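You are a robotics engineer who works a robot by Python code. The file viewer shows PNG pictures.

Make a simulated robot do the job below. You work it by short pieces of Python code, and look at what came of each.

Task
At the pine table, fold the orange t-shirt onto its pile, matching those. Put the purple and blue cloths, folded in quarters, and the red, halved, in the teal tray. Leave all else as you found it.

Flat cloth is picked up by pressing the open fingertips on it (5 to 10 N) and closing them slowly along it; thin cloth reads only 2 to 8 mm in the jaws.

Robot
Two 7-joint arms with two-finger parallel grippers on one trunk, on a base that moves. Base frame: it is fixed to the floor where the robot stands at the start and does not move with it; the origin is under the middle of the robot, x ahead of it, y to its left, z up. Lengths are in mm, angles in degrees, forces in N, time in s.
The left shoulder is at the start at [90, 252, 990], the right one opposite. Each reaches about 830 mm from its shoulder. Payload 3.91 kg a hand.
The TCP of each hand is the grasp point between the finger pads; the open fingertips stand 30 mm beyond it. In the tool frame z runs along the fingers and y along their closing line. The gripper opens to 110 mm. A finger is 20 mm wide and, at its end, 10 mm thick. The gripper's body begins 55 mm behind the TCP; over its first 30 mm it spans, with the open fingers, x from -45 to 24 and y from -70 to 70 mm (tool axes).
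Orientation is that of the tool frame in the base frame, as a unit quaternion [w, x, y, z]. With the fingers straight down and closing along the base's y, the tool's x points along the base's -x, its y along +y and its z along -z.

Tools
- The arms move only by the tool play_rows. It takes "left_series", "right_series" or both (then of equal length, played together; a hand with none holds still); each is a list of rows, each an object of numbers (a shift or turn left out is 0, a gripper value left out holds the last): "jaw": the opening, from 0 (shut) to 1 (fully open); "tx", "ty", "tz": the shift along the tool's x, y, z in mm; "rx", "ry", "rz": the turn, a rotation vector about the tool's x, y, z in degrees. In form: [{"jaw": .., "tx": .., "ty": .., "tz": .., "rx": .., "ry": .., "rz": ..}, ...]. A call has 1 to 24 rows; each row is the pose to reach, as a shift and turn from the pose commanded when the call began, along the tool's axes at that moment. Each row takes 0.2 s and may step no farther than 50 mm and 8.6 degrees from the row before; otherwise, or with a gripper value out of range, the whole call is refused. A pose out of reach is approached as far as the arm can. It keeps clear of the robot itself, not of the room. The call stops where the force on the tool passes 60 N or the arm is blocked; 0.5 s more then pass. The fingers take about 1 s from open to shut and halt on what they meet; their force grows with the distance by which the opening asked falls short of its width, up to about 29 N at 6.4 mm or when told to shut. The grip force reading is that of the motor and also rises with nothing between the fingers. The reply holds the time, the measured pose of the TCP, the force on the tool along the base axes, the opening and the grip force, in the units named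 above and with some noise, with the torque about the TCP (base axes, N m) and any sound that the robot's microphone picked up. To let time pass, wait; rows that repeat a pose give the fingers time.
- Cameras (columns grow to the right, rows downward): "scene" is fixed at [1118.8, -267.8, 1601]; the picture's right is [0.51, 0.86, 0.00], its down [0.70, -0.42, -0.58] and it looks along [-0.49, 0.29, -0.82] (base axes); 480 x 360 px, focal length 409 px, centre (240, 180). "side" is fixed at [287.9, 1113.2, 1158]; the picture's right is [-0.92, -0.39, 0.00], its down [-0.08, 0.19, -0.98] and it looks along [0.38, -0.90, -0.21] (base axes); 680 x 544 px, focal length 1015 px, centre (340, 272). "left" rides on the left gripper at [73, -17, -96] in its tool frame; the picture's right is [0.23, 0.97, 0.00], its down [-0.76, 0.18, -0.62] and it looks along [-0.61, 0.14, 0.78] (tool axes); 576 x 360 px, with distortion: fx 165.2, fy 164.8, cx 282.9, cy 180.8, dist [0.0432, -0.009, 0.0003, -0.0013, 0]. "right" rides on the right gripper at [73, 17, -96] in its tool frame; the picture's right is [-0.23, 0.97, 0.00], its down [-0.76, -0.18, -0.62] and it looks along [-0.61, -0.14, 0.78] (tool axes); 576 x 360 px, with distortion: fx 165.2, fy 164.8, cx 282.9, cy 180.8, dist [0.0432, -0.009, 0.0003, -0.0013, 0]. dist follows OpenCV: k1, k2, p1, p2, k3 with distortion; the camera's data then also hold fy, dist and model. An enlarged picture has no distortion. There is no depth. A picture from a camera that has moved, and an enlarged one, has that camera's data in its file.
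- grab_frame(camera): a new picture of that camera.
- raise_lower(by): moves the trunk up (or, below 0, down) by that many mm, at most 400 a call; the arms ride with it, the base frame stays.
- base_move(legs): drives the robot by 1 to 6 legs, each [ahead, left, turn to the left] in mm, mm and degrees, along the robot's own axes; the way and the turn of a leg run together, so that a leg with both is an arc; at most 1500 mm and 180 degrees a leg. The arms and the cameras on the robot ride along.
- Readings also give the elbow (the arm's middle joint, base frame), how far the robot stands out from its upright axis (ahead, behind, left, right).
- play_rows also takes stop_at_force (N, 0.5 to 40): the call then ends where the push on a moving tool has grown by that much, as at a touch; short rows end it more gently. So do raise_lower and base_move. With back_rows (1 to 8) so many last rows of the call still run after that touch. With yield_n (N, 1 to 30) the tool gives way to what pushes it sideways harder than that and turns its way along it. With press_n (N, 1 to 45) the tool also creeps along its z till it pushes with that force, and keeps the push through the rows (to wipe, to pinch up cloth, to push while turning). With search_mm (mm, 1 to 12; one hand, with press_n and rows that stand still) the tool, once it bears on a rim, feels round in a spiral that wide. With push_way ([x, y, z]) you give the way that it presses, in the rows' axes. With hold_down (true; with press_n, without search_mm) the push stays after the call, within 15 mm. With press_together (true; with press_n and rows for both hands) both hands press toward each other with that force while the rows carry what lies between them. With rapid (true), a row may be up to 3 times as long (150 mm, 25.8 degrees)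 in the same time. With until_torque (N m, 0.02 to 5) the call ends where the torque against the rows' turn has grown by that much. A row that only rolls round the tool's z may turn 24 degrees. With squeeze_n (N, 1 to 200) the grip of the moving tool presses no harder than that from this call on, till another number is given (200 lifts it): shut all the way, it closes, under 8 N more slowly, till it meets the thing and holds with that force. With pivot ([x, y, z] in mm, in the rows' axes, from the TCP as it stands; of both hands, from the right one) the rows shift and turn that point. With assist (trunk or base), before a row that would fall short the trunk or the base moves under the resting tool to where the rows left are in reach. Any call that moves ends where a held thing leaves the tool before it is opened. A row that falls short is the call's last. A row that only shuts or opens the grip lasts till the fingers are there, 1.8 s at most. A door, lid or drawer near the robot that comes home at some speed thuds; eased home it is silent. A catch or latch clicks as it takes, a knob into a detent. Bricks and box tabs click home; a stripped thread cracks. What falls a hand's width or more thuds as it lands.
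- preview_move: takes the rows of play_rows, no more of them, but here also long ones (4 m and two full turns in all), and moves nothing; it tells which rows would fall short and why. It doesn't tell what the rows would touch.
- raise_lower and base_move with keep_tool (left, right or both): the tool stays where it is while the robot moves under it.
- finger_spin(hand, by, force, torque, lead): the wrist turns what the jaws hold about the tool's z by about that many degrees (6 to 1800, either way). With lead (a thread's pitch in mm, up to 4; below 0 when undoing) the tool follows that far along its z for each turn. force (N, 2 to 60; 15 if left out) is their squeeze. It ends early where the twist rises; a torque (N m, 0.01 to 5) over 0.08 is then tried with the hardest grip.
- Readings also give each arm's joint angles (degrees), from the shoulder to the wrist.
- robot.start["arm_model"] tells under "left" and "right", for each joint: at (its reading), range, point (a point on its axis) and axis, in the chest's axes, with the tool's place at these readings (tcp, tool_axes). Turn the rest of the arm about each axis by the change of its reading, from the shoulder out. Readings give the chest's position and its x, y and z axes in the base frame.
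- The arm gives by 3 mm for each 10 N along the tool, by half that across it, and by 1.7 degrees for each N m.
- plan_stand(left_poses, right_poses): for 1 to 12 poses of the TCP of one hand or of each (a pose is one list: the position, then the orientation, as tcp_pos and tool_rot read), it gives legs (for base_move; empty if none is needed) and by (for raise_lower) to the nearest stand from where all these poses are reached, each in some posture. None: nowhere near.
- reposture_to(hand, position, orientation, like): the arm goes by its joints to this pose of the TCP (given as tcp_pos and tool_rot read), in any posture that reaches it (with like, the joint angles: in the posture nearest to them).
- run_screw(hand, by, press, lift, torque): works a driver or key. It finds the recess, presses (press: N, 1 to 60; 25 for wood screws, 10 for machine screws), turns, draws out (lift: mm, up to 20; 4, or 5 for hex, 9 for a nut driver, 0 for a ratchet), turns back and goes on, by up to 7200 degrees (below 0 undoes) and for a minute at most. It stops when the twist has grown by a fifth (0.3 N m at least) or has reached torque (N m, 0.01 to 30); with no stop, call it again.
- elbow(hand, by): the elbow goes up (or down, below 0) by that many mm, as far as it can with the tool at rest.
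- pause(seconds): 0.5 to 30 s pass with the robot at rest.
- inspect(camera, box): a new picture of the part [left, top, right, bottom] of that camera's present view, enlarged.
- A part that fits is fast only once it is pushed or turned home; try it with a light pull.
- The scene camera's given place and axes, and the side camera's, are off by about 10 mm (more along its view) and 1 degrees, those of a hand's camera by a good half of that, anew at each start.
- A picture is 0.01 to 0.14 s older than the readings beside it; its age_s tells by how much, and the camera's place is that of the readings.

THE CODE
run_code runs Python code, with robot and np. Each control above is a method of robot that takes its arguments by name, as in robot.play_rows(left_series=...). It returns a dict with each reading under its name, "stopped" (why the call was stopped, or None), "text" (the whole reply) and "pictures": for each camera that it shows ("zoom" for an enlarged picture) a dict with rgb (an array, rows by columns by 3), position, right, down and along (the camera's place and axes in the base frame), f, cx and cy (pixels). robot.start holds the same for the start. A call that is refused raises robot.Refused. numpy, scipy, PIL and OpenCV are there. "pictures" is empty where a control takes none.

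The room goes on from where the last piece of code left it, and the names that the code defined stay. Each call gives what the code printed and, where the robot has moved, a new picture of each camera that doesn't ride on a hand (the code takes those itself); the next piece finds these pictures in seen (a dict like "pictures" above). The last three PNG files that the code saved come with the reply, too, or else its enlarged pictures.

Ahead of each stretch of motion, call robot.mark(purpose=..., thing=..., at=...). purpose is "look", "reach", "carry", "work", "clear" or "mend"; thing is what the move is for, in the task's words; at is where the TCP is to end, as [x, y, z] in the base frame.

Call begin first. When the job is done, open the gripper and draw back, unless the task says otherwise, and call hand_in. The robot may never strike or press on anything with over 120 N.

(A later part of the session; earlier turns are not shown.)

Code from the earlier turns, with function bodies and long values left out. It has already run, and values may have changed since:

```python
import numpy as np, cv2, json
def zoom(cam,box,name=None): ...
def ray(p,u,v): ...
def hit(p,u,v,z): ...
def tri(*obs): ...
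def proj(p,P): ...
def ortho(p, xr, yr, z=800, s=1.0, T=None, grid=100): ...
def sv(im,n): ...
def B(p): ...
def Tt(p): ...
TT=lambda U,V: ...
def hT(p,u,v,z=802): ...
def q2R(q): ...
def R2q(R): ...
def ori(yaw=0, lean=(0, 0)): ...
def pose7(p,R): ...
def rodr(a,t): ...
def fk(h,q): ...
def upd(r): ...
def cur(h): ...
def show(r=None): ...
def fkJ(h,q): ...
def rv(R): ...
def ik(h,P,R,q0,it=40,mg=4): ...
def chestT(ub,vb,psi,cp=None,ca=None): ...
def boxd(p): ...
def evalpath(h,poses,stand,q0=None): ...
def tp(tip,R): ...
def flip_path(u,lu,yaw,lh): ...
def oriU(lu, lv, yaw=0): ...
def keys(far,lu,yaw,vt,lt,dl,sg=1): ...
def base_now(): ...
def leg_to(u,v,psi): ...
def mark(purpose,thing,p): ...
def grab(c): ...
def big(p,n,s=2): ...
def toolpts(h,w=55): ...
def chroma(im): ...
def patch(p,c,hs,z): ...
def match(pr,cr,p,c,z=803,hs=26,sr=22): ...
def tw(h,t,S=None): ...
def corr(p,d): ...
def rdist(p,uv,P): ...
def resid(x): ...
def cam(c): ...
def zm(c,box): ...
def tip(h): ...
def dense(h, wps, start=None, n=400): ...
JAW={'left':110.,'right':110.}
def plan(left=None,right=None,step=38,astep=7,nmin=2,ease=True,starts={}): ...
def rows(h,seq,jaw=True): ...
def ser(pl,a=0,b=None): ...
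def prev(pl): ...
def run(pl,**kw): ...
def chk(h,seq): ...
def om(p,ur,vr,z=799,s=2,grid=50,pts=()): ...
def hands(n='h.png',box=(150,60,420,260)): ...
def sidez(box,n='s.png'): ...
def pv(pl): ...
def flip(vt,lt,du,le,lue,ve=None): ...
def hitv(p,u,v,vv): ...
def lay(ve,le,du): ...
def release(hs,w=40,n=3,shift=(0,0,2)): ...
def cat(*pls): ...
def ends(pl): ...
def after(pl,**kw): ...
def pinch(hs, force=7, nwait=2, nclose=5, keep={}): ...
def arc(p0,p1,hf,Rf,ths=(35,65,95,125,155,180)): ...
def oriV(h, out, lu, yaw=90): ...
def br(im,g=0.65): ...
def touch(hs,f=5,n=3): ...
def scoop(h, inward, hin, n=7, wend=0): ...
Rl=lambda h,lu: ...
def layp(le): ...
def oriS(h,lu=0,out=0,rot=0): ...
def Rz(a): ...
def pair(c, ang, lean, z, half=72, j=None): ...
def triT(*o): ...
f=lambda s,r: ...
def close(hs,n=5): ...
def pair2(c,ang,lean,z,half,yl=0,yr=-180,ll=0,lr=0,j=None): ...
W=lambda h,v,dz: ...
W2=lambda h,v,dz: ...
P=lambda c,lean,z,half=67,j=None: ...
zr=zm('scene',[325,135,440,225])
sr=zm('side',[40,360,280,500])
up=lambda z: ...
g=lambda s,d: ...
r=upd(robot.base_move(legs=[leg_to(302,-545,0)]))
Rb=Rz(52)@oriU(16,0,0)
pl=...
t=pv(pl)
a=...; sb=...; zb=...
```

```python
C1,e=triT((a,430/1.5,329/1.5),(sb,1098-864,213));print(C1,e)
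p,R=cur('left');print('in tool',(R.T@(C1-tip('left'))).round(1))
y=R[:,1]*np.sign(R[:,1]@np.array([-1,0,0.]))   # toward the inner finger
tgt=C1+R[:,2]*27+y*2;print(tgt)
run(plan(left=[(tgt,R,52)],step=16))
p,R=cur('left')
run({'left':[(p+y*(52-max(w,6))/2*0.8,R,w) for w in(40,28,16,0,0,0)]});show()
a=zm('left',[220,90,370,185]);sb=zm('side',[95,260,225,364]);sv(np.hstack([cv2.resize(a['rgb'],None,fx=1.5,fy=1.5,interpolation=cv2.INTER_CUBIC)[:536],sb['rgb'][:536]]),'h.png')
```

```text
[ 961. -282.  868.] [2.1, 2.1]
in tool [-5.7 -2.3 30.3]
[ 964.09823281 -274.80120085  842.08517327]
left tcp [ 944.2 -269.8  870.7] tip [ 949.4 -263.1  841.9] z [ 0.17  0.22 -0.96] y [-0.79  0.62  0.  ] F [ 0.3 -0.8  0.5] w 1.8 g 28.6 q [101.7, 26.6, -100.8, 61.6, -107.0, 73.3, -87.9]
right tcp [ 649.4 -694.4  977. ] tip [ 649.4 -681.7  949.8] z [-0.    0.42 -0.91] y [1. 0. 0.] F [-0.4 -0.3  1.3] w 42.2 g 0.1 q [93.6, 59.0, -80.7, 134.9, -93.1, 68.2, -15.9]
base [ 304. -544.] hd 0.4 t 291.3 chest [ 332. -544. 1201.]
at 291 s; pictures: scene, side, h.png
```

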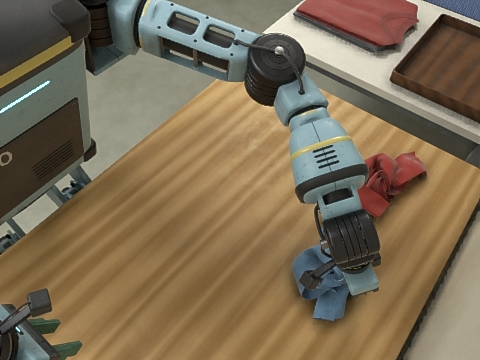

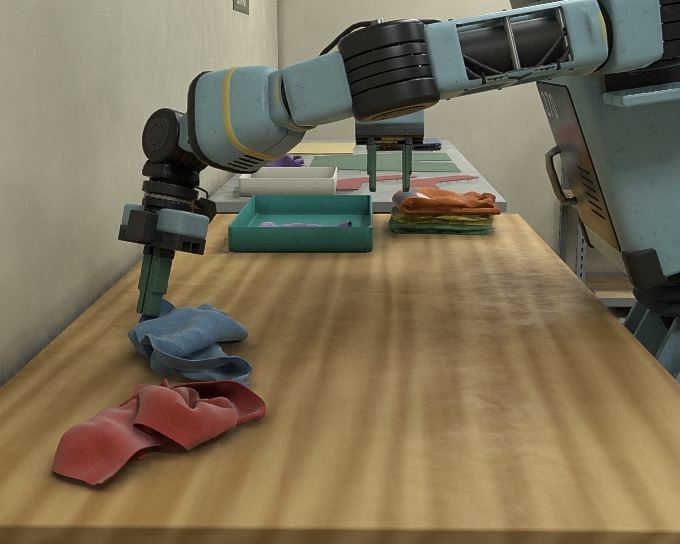

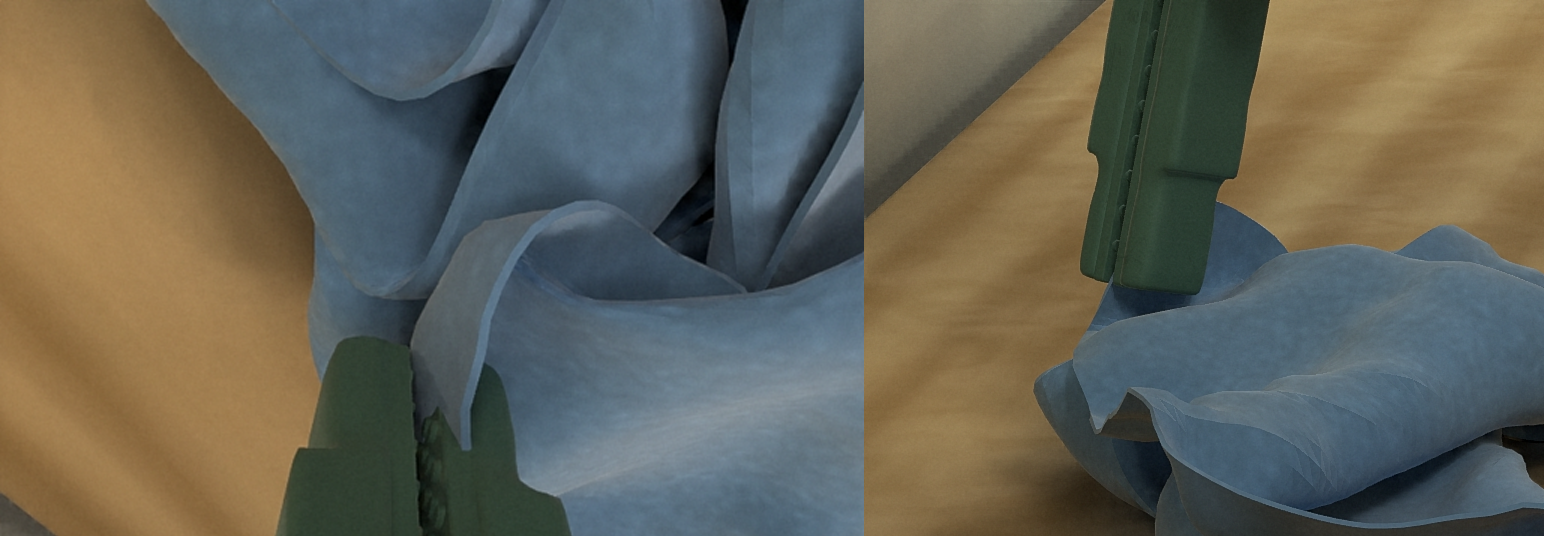

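```python
pl=plan(left=[((925,-280,930),Rz(52)@oriU(14,-8)),((840,-370,1130),Rz(52)@oriU(8,-35)),((760,-480,1290),Rz(52)@oriU(0,-55))],step=32)
t=pv(pl);print(t)
if 'every row' in t[1]:
    mark('work','blue cloth',(650,-266,1305));run(pl)
    r=upd(robot.base_move(legs=[leg_to(195,-330,0)]));upd(robot.pause(seconds=2));show(r)
    zs=sidez((240,0,560,400));z=zm('scene',[130,20,400,260]);big(z,'z1.png')
```

```text
(18, 'every row is in reach')
left tcp [ 630.6 -249.1 1307.7] tip [ 649.9 -264.3 1290.5] z [ 0.64 -0.51 -0.57] y [-0.45  0.35 -0.82] F [ 0.3 -0.4  0.5] w 1.8 g 28.6 q [133.4, 43.6, -71.1, 123.3, -96.7, 70.6, -39.8]
right tcp [ 539.2 -480.2  976.7] tip [ 539.2 -467.5  949.5] z [-0.    0.42 -0.91] y [1. 0. 0.] F [-0.5 -0.2  1. ] w 42.2 g 0.1 q [93.5, 59.0, -80.9, 134.8, -93.2, 68.1, -15.9]
base [ 198. -331.] hd 0.4 t 300.4 chest [ 221. -329. 1201.]
at 301 s; pictures: scene, side, s.png, z1.png
```

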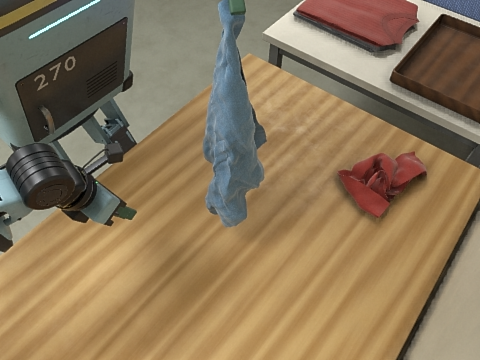

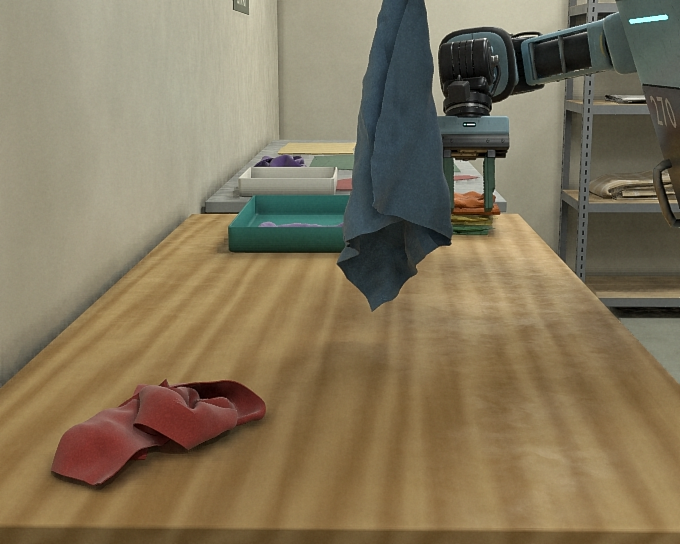

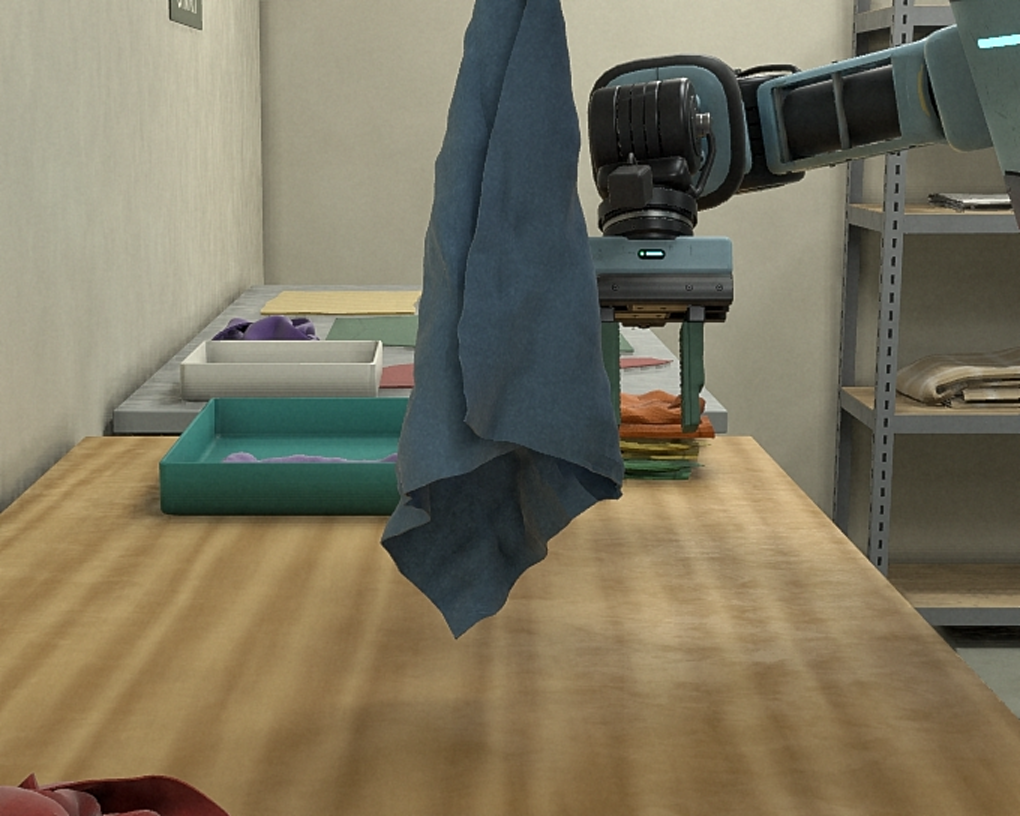

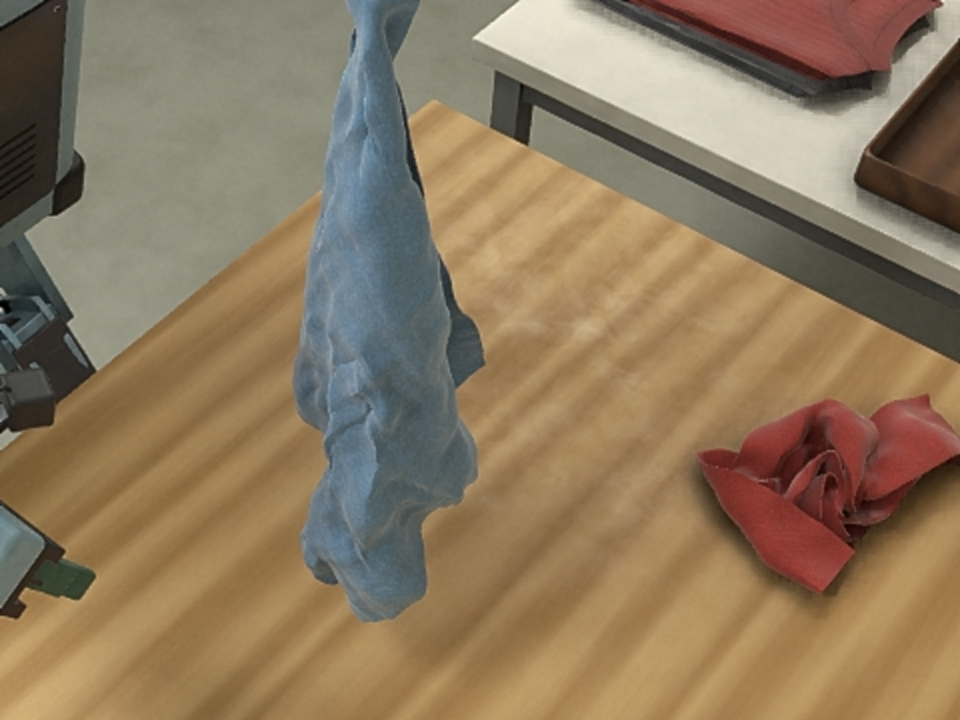

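```python
print(triT((z,484/2,365/2),(zs,465/1.5,422/1.5)))
for A in(-90,-80,-70):
    pl=plan(left=[((590,-255,1290),Rz(52+A)@oriU(0,-55))],right=[((635,-400,975),oriS('right',0,72,12),46)],astep=6)
    t=pv(pl);print(A,t)
    if 'every row' in t[1]:break
if 'every row' in t[1]:
    mark('reach','blue cloth',pl['right'][-1][0]);run(pl);upd(robot.pause(seconds=3));show()
    b=zm('right',[150,0,420,170]);z=zm('scene',[150,90,290,210]);zs=zm('side',[330,130,530,330])
    sv(br(np.hstack([cv2.resize(z['rgb'],None,fx=1.5,fy=1.5,interpolation=cv2.INTER_CUBIC)[:536],cv2.resize(b['rgb'],None,fx=1.5,fy=1.5,interpolation=cv2.INTER_CUBIC)[:536]]),0.8),'h.png');sv(br(zs['rgb'],0.8),'s.png')
```

```text
(array([ 666., -194.,  985.]), [3.3, 3.3])
-90 (16, 'every row is in reach')
left tcp [ 604.7 -235.8 1307.2] tip [ 589.5 -255.1 1290. ] z [-0.51 -0.64 -0.57] y [ 0.35  0.45 -0.82] F [ 0.1 -0.7  0.5] w 1.8 g 29.0 q [112.8, 29.2, -52.7, 84.4, -38.9, 100.0, -139.4]
right tcp [ 641.3 -427.8  984.5] tip [ 635.4 -399.8  975.3] z [-0.2   0.93 -0.31] y [0.98 0.21 0.  ] F [ 1.2 -0.6  1.4] w 45.2 g 0.0 q [72.8, 47.4, -64.4, 98.5, -45.8, 57.9, -78.4]
base [ 198. -331.] hd 0.4 t 310.2 chest [ 221. -329. 1201.]
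at 310 s; pictures: scene, side, h.png, s.png
```

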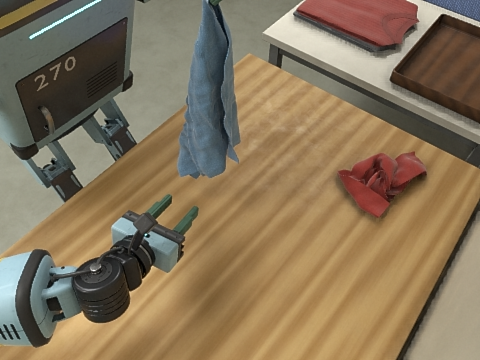

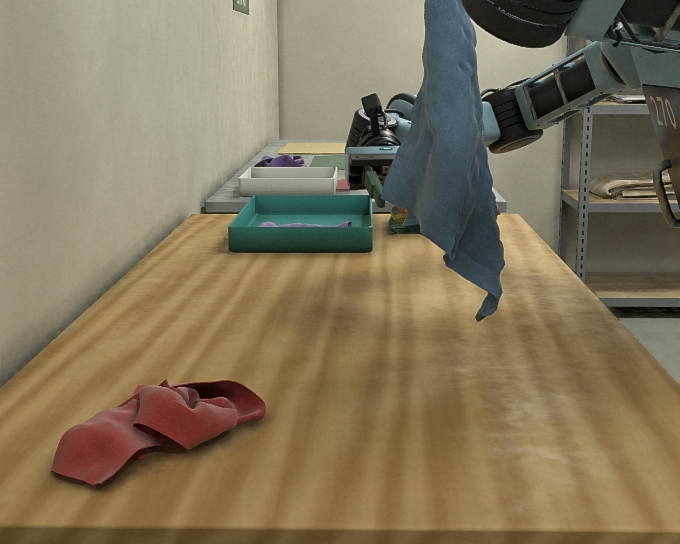

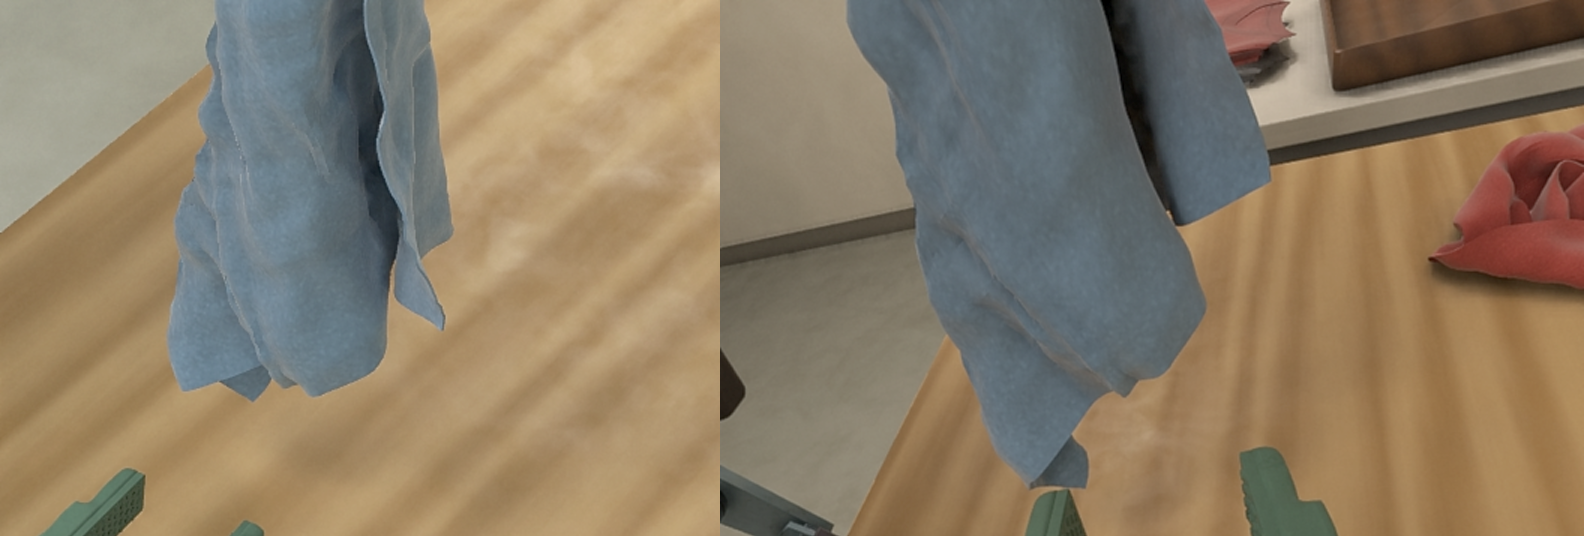

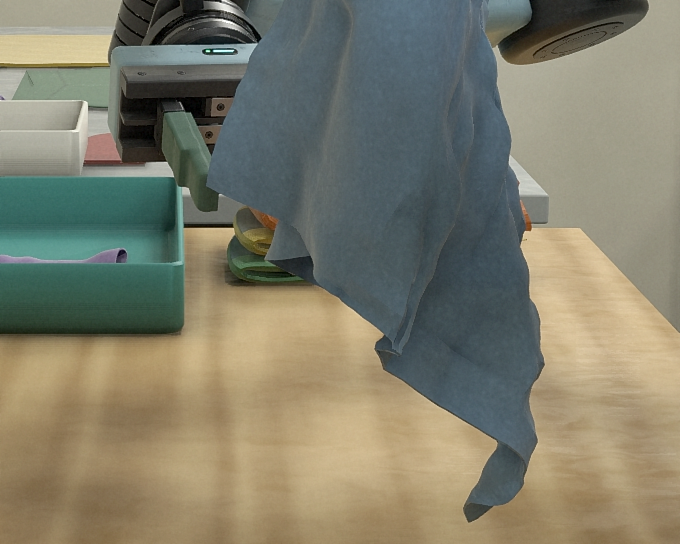

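```python
print(tip('left'),tip('right'),JAW)
```

```text
[ 589.54057838 -255.08905637 1289.97116892] [ 635.35555705 -399.8470221   975.34626556] {'left': 0.0, 'right': 46.0}
at 310 s; pictures: none, as the robot has not moved
```

```python
show()
sc=cam('scene');big(sc,'a.png',2)
br_=cam('right');big(br_,'b.png',2)
sd=cam('side');big(sd,'c.png',1.5)
print(z['rgb'].shape,b['rgb'].shape,zs['rgb'].shape)
print(triT((z,443/1.5,329/1.5),(b,(1270-720)/1.5,180/1.5),(zs,207,184)))
```

```text
left tcp [ 604.7 -235.8 1307.2] tip [ 589.5 -255.1 1290. ] z [-0.51 -0.64 -0.57] y [ 0.35  0.45 -0.82] F [ 0.1 -0.7  0.5] w 1.8 g 29.0 q [112.8, 29.2, -52.7, 84.4, -38.9, 100.0, -139.4]
right tcp [ 641.3 -427.8  984.5] tip [ 635.4 -399.8  975.3] z [-0.2   0.93 -0.31] y [0.98 0.21 0.  ] F [ 1.2 -0.6  1.4] w 45.2 g 0.0 q [72.8, 47.4, -64.4, 98.5, -45.8, 57.9, -78.4]
base [ 198. -331.] hd 0.4 t 310.2 chest [ 221. -329. 1201.]
(360, 480, 3) (358, 576, 3) (544, 680, 3)
(array([ 662., -271.,  990.]), [3.2, 6.1, 4.3])
at 310 s; pictures: a.png, b.png, c.png
```

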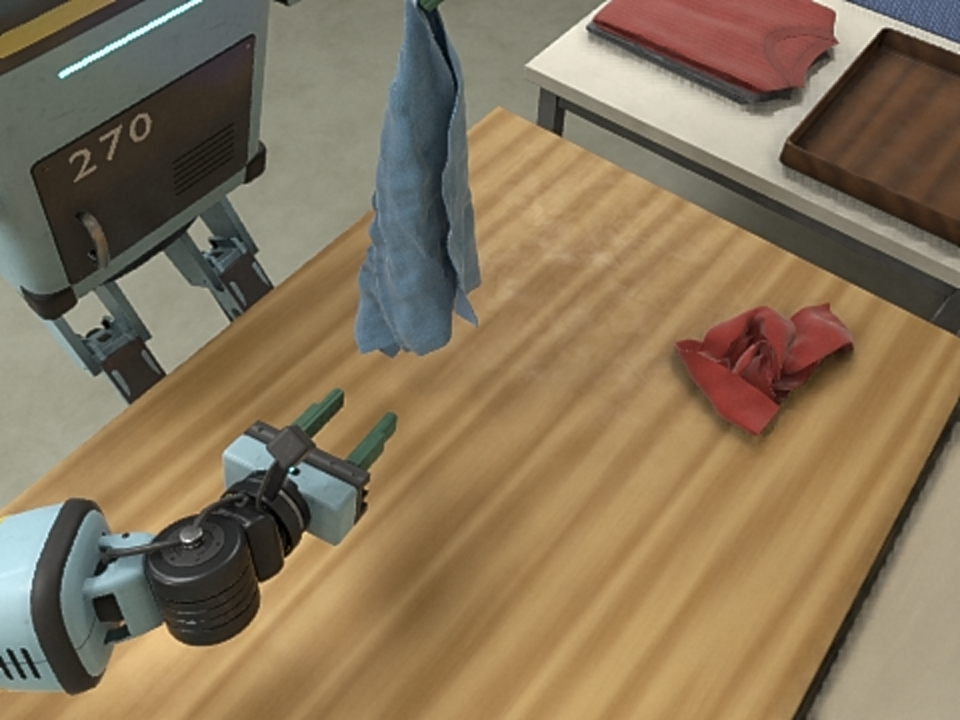

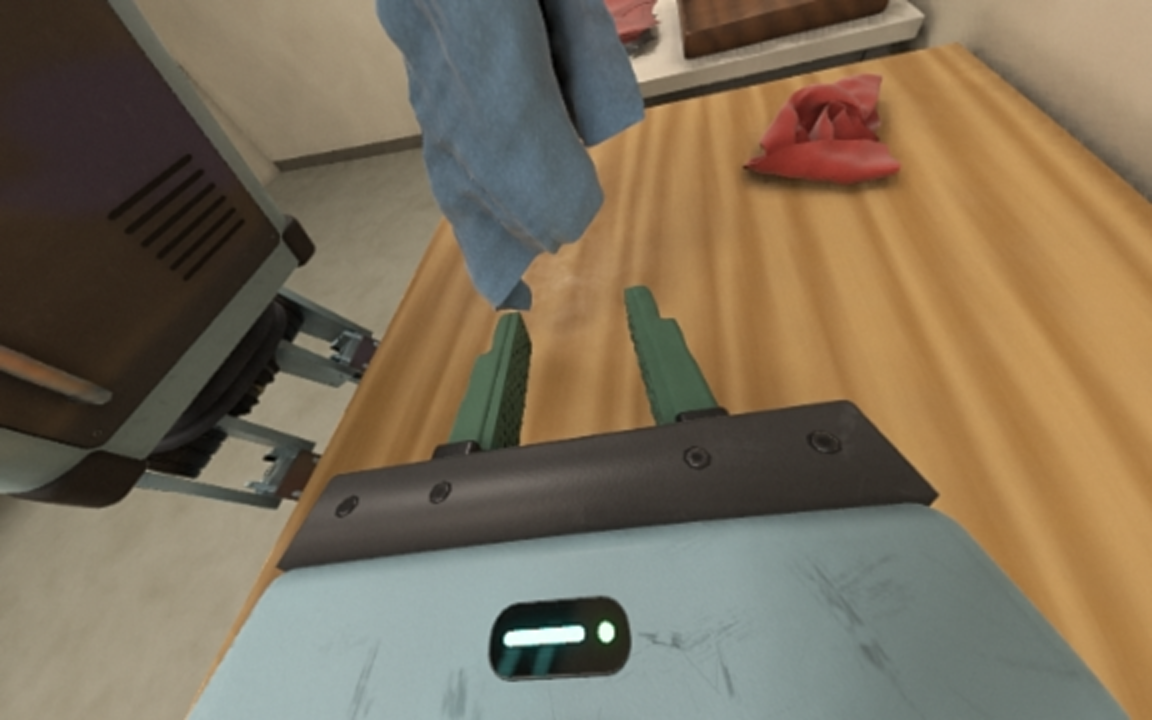

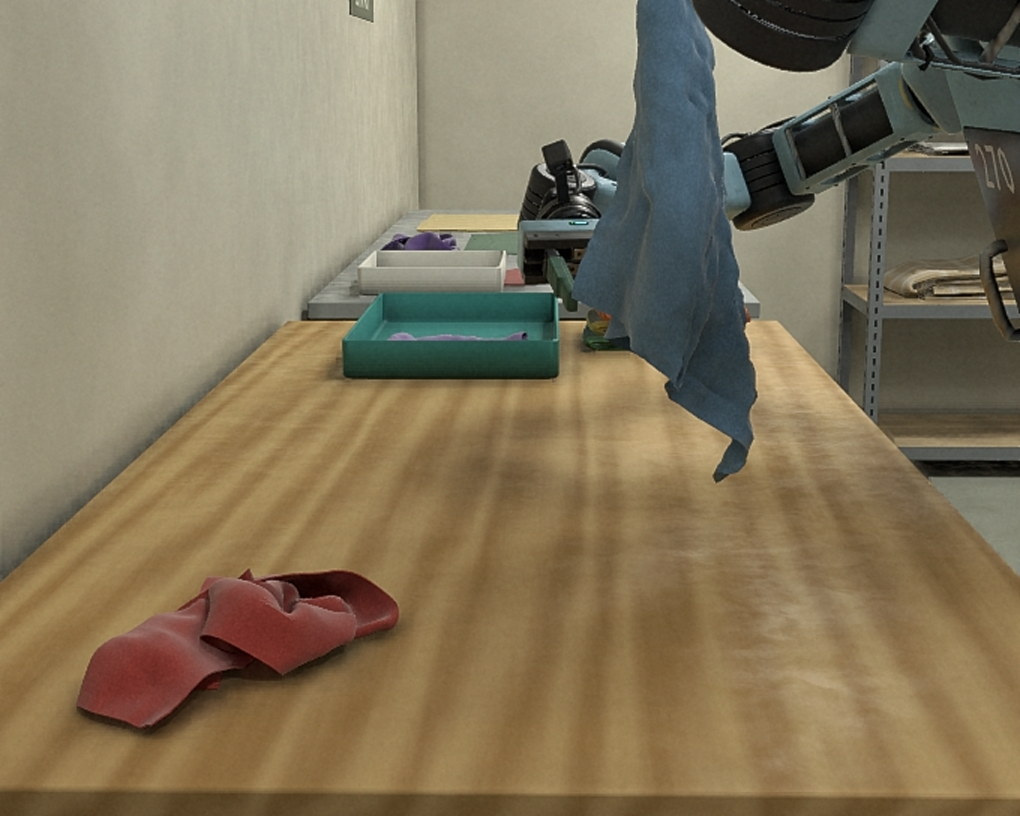

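```python
z=zm('scene',[200,110,270,190]);b=zm('right',[270,10,350,100]);zs=zm('side',[360,130,460,270])
for p,n in((z,'a.png'),(b,'b.png'),(zs,'c.png')):
    big(p,n,1.5);print(p['rgb'].shape)
```

```text
(360, 480, 3)
(358, 576, 3)
(544, 680, 3)
at 310 s; pictures: a.png, b.png, c.png
```

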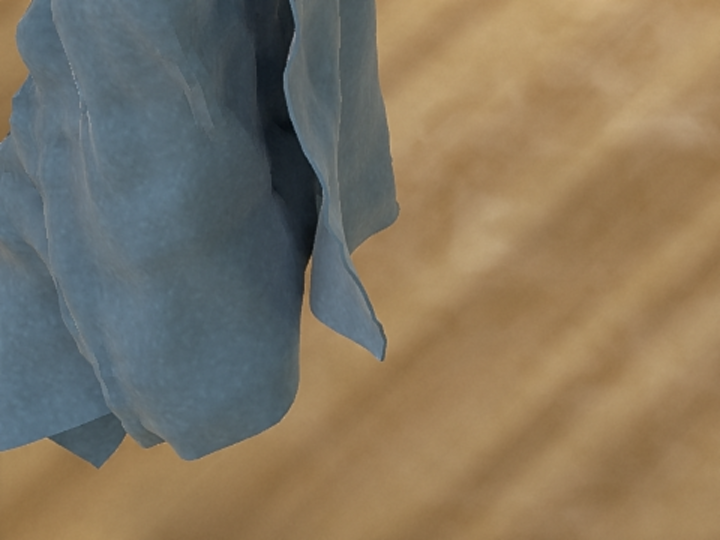

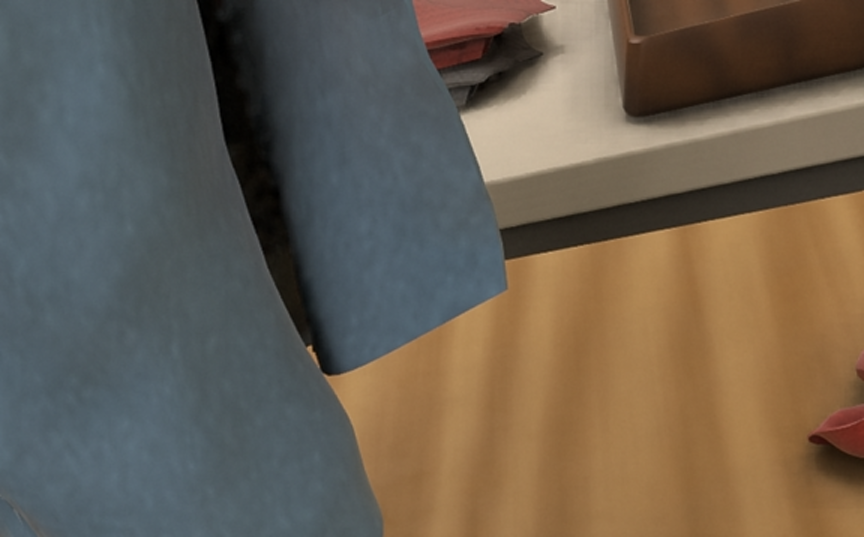

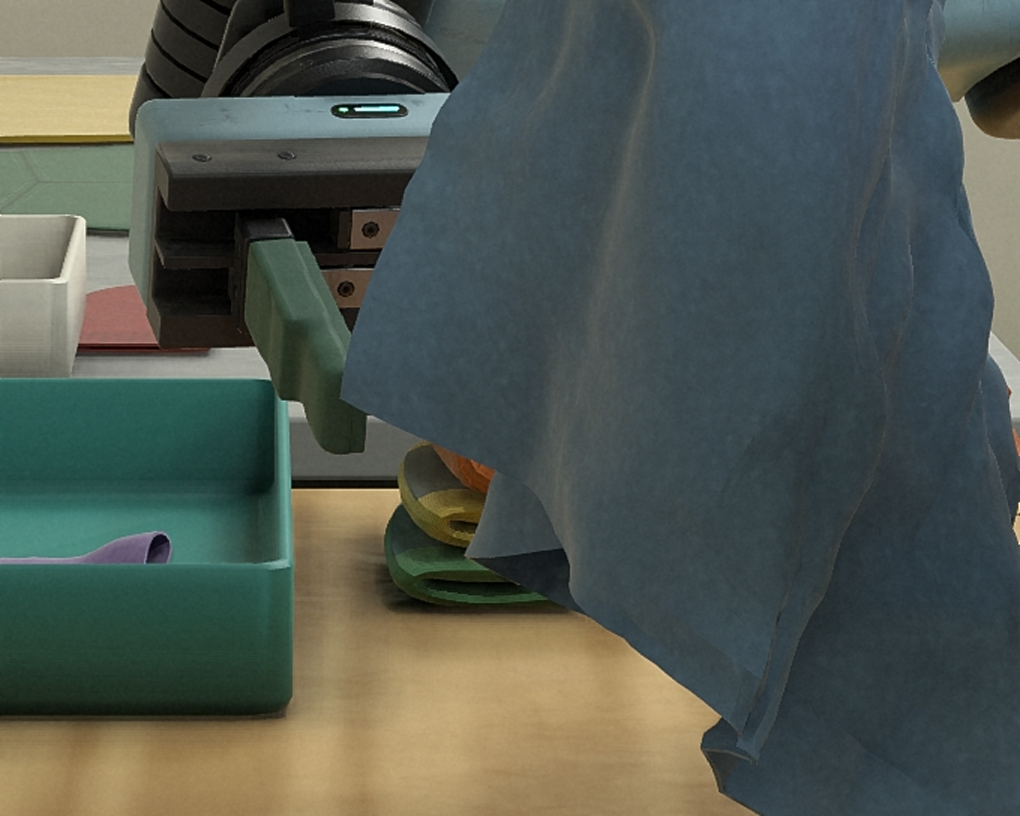

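```python
s=1.5
print('corner',triT((z,384/s,361/s),(b,507/s,289/s),(zs,341/s,399/s)))
print('corner sb',triT((z,384/s,361/s),(b,507/s,289/s)),'bs',triT((b,507/s,289/s),(zs,341/s,399/s)),'zs',triT((z,384/s,361/s),(zs,341/s,399/s)))
print('bottom',triT((z,312/s,313/s),(b,325/s,374/s)))
for px in((470,452),(497,466),(520,480),(545,505)):
    print(px,triT((z,312/s,313/s),(b,325/s,374/s),(zs,px[0]/s,px[1]/s)))
# vertical edge
for a_,b_ in(((380,325),(502,235)),((350,258),(470,145)),((350,258),(456,103)),((320,190),(430,60)),((320,190),(410,0))):
    print(a_,b_,triT((z,a_[0]/s,a_[1]/s),(b,b_[0]/s,b_[1]/s)))
# the other flap seen by scene at (398,208)
print('other',triT((z,398/s,212/s),(zs,572/s,590/s)),triT((z,398/s,212/s),(zs,742/s,735/s)))
print('bulge',triT((z,285/s,420/s),(zs,467/s,557/s)),triT((z,192/s,458/s),(zs,467/s,557/s)))
```

```text
corner (array([ 662., -271.,  989.]), [3.3, 6.4, 4.5])
corner sb (array([ 666., -280.,  998.]), [1.3, 1.3]) bs (array([ 662., -253.,  988.]), [2.4, 2.4]) zs (array([ 660., -272.,  985.]), [0.8, 0.8])
bottom (array([ 631., -271.,  985.]), [2.7, 2.7])
(470, 452) (array([ 630., -266.,  978.]), [2.3, 5.4, 4.2])
(497, 466) (array([ 628., -263.,  976.]), [3.6, 5.7, 3.1])
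(520, 480) (array([ 625., -260.,  974.]), [4.9, 6.8, 4.0])
(545, 505) (array([ 623., -256.,  970.]), [6.4, 9.0, 6.1])
(380, 325) (502, 235) (array([ 664., -277., 1007.]), [0.7, 0.7])
(350, 258) (470, 145) (array([ 655., -276., 1022.]), [5.1, 5.1])
(350, 258) (456, 103) (array([ 655., -278., 1027.]), [2.8, 2.8])
(320, 190) (430, 60) (array([ 646., -273., 1036.]), [9.4, 9.4])
(320, 190) (410, 0) (array([ 646., -275., 1042.]), [6.5, 6.5])
other (array([ 614., -208.,  957.]), [0.4, 0.4]) (array([ 590., -186.,  928.]), [9.1, 9.1])
bulge (array([ 634., -286.,  949.]), [1.3, 1.3]) (array([ 628., -314.,  947.]), [4.8, 4.8])
at 310 s; pictures: none, as the robot has not moved
```

```python
C=np.array([663,-274,992.])
for rot,out in((40,72),(50,72),(60,72),(50,62),(60,60),(70,55)):
    R=oriS('right',0,out,rot);t=C+R[:,2]*22+np.array([-3,0,14])
    pl=plan(right=[(t-R[:,2]*60,R,40),(t,R,38)])
    print(rot,out,R[:,2].round(2),t.round(),pv(pl))
print(robot.start['arm_model']['right'] if False else [ (j['range']) for j in robot.start['arm_model']['right']['joints']] if 'joints' in robot.start['arm_model']['right'] else robot.start['arm_model']['right'].keys())
```

```text
40 72 [-0.61  0.73 -0.31] [ 647. -258.  999.] (7, 'every row is in reach')
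50 72 [-0.73  0.61 -0.31] [ 644. -261.  999.] (9, 'every row is in reach')
60 72 [-0.82  0.48 -0.31] [ 642. -264.  999.] (10, 'right hand would fall short: row 7, 8, 9 (row 7: joint 6 at its end (1 is at the shoulder); short by 6.0 mm and 3.0 degrees; another posture of the arm reaches the last pose; with assist the robot looks for a place from which the ')
50 62 [-0.68  0.57 -0.47] [ 645. -262.  996.] (9, 'every row is in reach')
60 60 [-0.75  0.43 -0.5 ] [ 644. -264.  995.] (10, 'right hand would fall short: row 8 (row 8: joint 6 at its end (1 is at the shoulder); short by 4.0 mm and 1.0 degrees; another posture of the arm reaches the last pose; with assist the robot looks for a place from which the rows a')
70 55 [-0.77  0.28 -0.57] [ 643. -268.  993.] (12, 'right hand would fall short: row 9, 10 (row 9: joint 6 at its end (1 is at the shoulder); short by 7.0 mm and 4.0 degrees; another posture of the arm reaches the last pose; with assist the robot looks for a place from which the ro')
dict_keys(['at', 'range', 'point', 'axis', 'slides', 'tcp', 'tool_axes'])
at 310 s; pictures: scene, side
```

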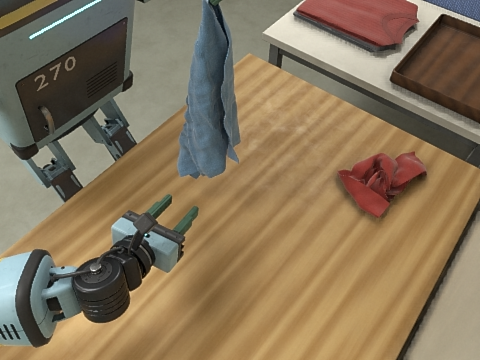

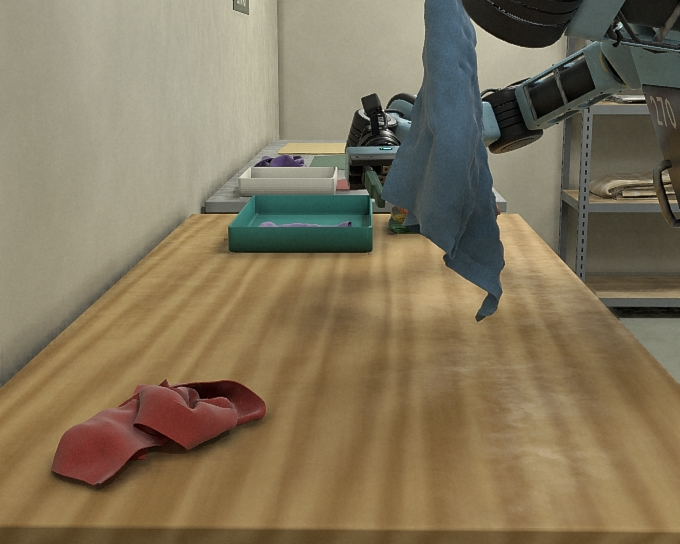

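```python
Rg=oriS('right',0,72,52);tg=C+Rg[:,2]*22+np.array([-2,0,15])
mark('reach','blue cloth',tg-30*Rg[:,2])
pl=plan(right=[((680,-345,1008),oriS('right',0,72,35),42),(tg-Rg[:,2]*45,Rg,36)])
t=pv(pl);print(t)
if 'every row' in t[1]:
    run(pl);show()
    z=zm('scene',[200,110,290,200]);b=zm('right',[220,50,380,220]);zs=zm('side',[330,120,460,270])
    for p,n in((z,'a.png'),(b,'b.png'),(zs,'c.png')): big(p,n,1.5)
```

```text
(7, 'every row is in reach')
left tcp [ 604.9 -236.4 1307.1] tip [ 589.7 -255.7 1289.9] z [-0.51 -0.64 -0.57] y [ 0.35  0.45 -0.82] F [ 0.6 -0.3  0.7] w 1.8 g 28.4 q [112.8, 29.2, -52.7, 84.4, -39.0, 100.0, -139.5]
right tcp [ 700.9 -305.2 1023.2] tip [ 678.4 -287.6 1013.9] z [-0.75  0.59 -0.31] y [0.62 0.79 0.  ] F [ 2.7 -0.9  1.3] w 36.2 g 0.1 q [94.8, -1.0, -70.4, 30.2, -45.4, 109.6, -101.0]
base [ 198. -331.] hd 0.4 t 312.0 chest [ 221. -330. 1201.]
at 312 s; pictures: scene, side, a.png, b.png, c.png
```

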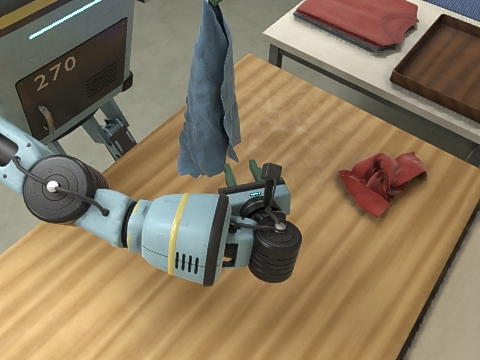

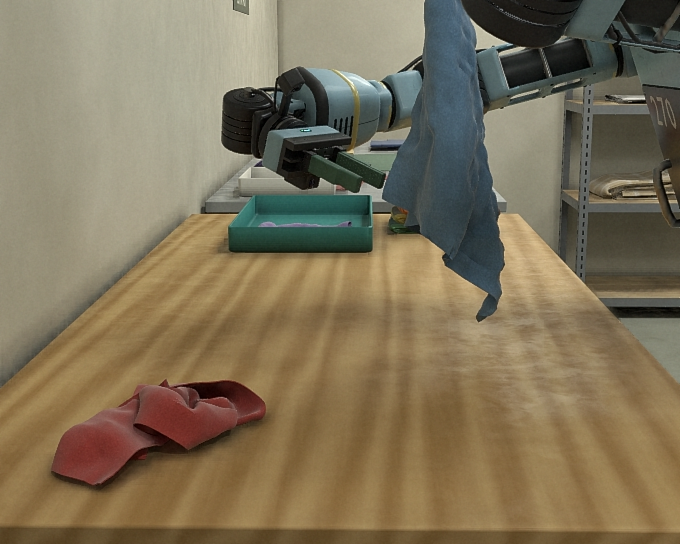

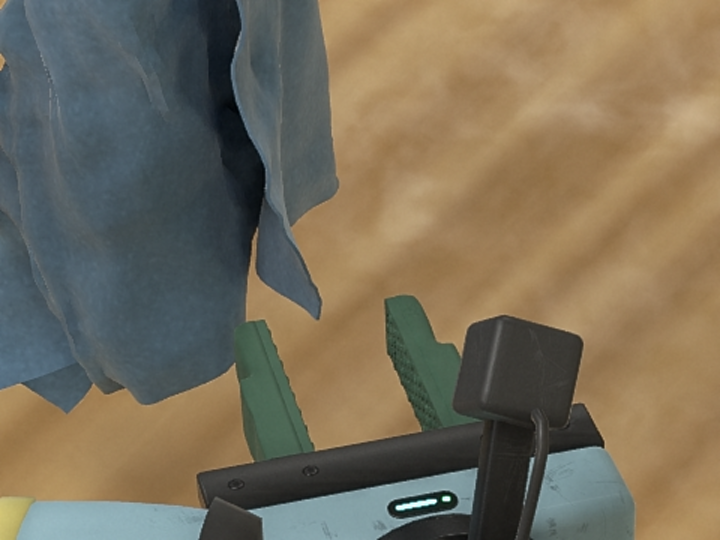

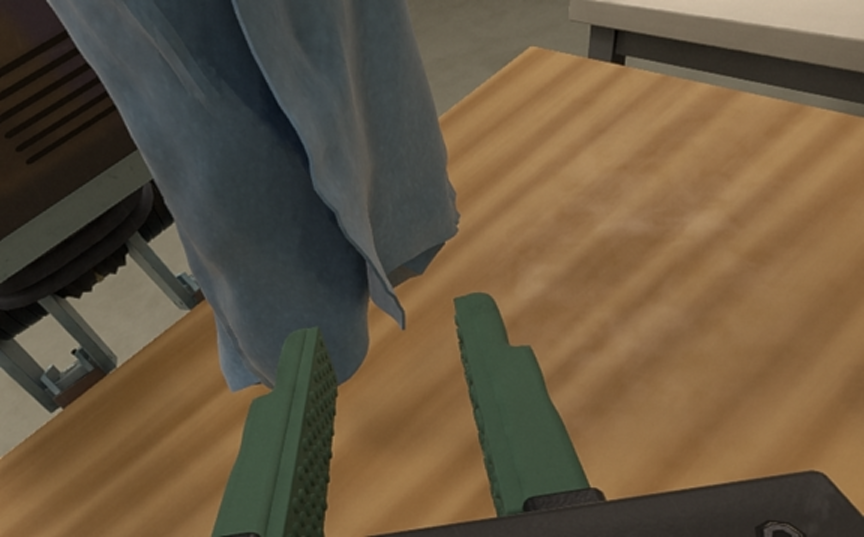

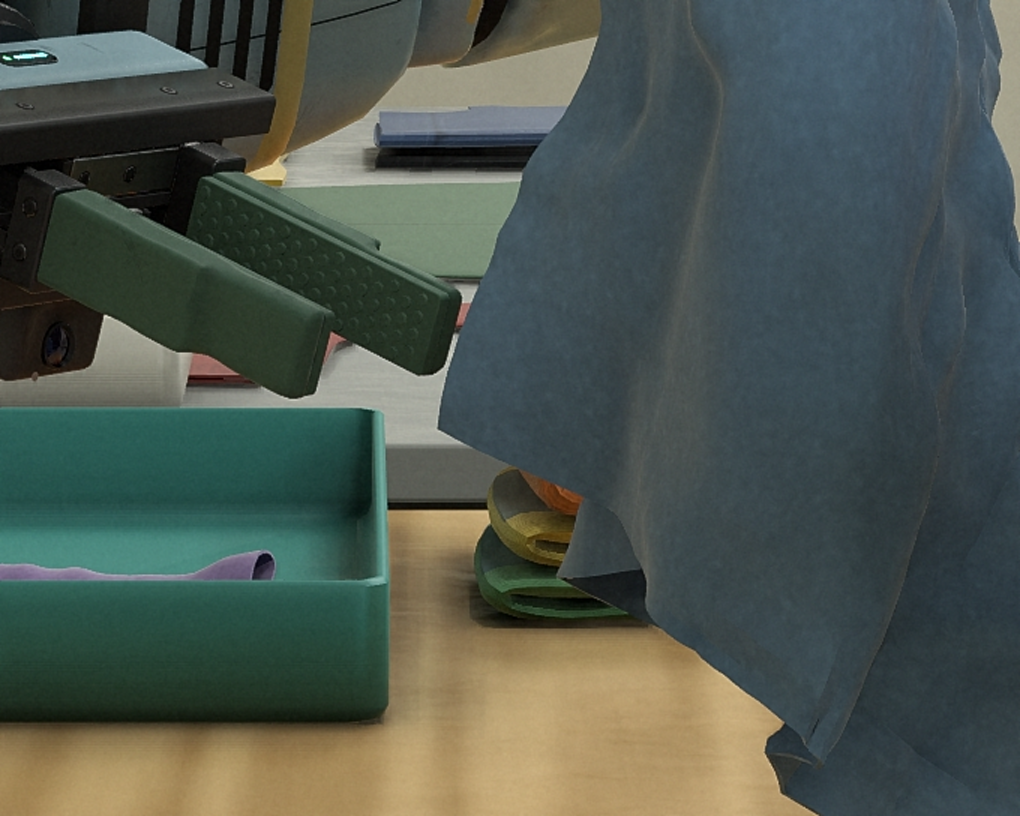

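```python
tg2=tg+np.array([-2,-2,1.])
mark('reach','blue cloth',tg2-30*Rg[:,2])
run(plan(right=[(tg2,Rg,32)],step=25));show()
z=zm('scene',[200,110,290,200]);b=zm('right',[220,50,380,220]);zs=zm('side',[330,120,460,270])
for p,n in((z,'a.png'),(b,'b.png'),(zs,'c.png')): big(p,n,1.5)
```

```text
left tcp [ 605.1 -235.9 1307.1] tip [ 589.9 -255.2 1289.9] z [-0.51 -0.64 -0.57] y [ 0.35  0.45 -0.82] F [ 0.4 -0.4  0.5] w 1.8 g 28.9 q [112.8, 29.2, -52.7, 84.4, -39.0, 100.0, -139.5]
right tcp [ 664.7 -280.6 1010.3] tip [ 642.3 -263.  1001. ] z [-0.75  0.59 -0.31] y [ 0.62  0.79 -0.  ] F [ 2.9 -0.8  1.3] w 33.2 g 0.1 q [89.9, 3.9, -70.3, 48.0, -45.6, 100.0, -94.0]
base [ 198. -331.] hd 0.4 t 313.2 chest [ 221. -329. 1201.]
at 313 s; pictures: scene, side, a.png, b.png, c.png
```

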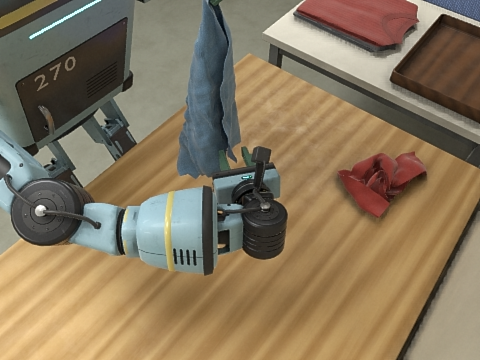

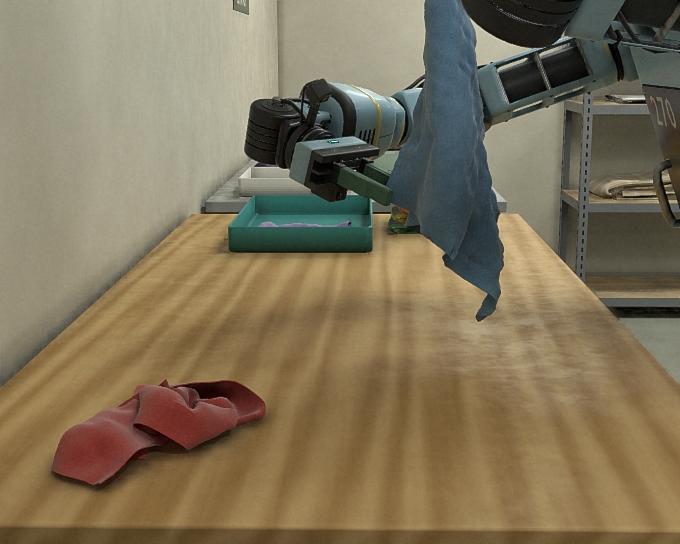

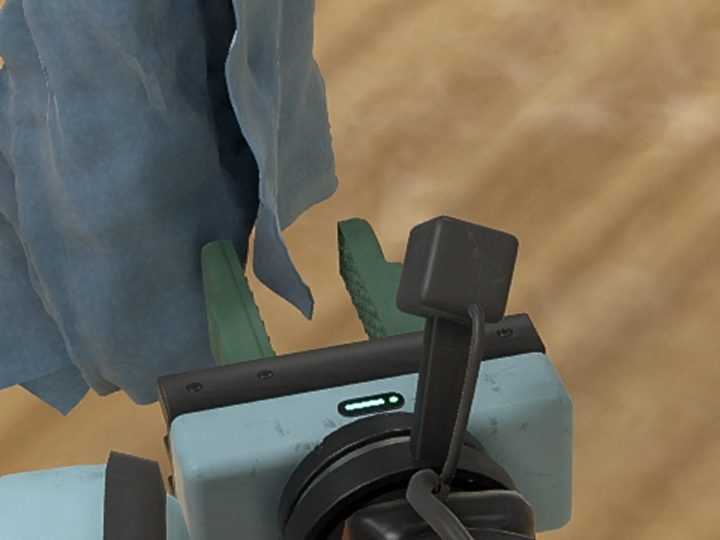

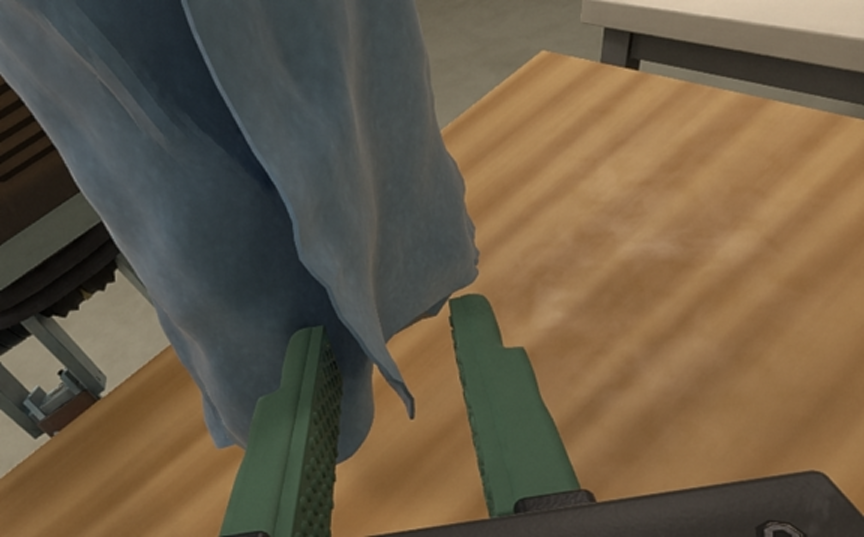

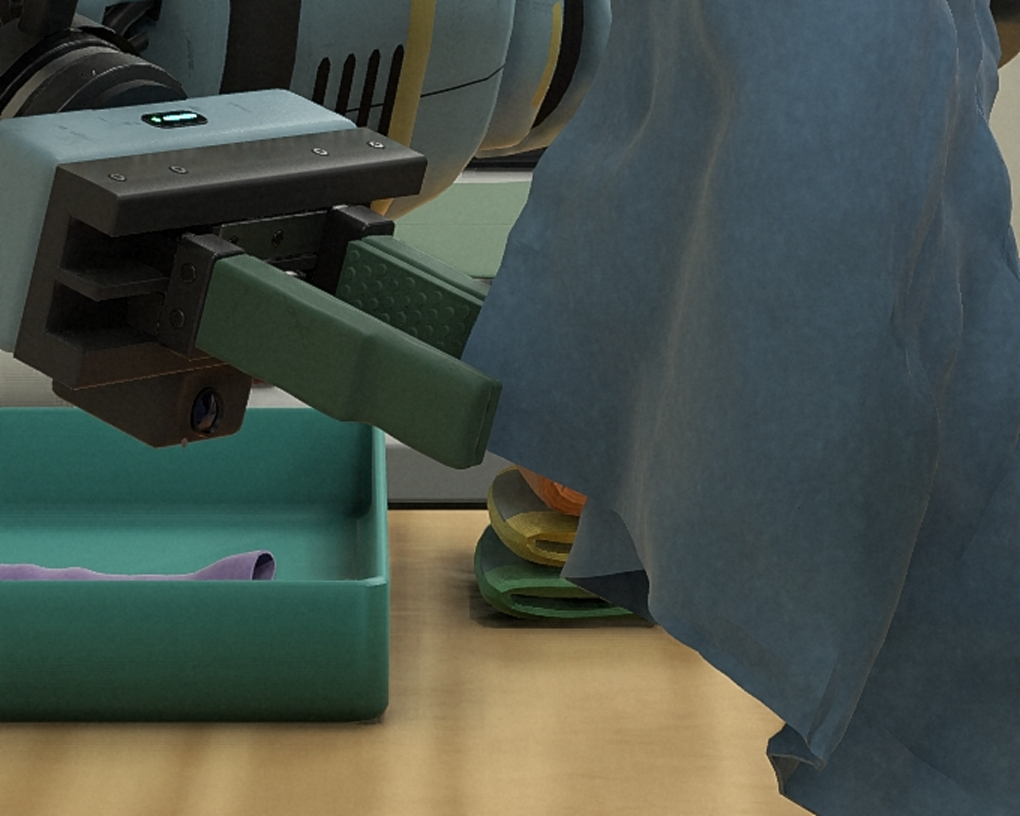

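```python
close(['right'],3);show()
a,b=hands('a.png',box=(190,70,390,250))
z=zm('scene',[170,0,270,100]);big(z,'b.png',1.5)
zs=zm('side',[380,0,520,140]);big(zs,'c.png',1.2)
```

```text
{'right': (1.8, 29.4)}
left tcp [ 605.  -235.9 1307.1] tip [ 589.8 -255.2 1289.9] z [-0.51 -0.64 -0.57] y [ 0.35  0.45 -0.82] F [ 0.2 -0.6  0.5] w 1.8 g 29.0 q [112.8, 29.2, -52.7, 84.4, -39.0, 100.0, -139.5]
right tcp [ 664.6 -280.5 1010.4] tip [ 642.2 -262.9 1001.1] z [-0.75  0.59 -0.31] y [ 0.62  0.79 -0.  ] F [ 2.9 -0.9  1.3] w 1.8 g 29.4 q [89.9, 3.9, -70.3, 48.0, -45.6, 100.0, -94.0]
base [ 198. -331.] hd 0.4 t 314.4 chest [ 221. -329. 1201.]
at 314 s; pictures: scene, side, a.png, b.png, c.png
```

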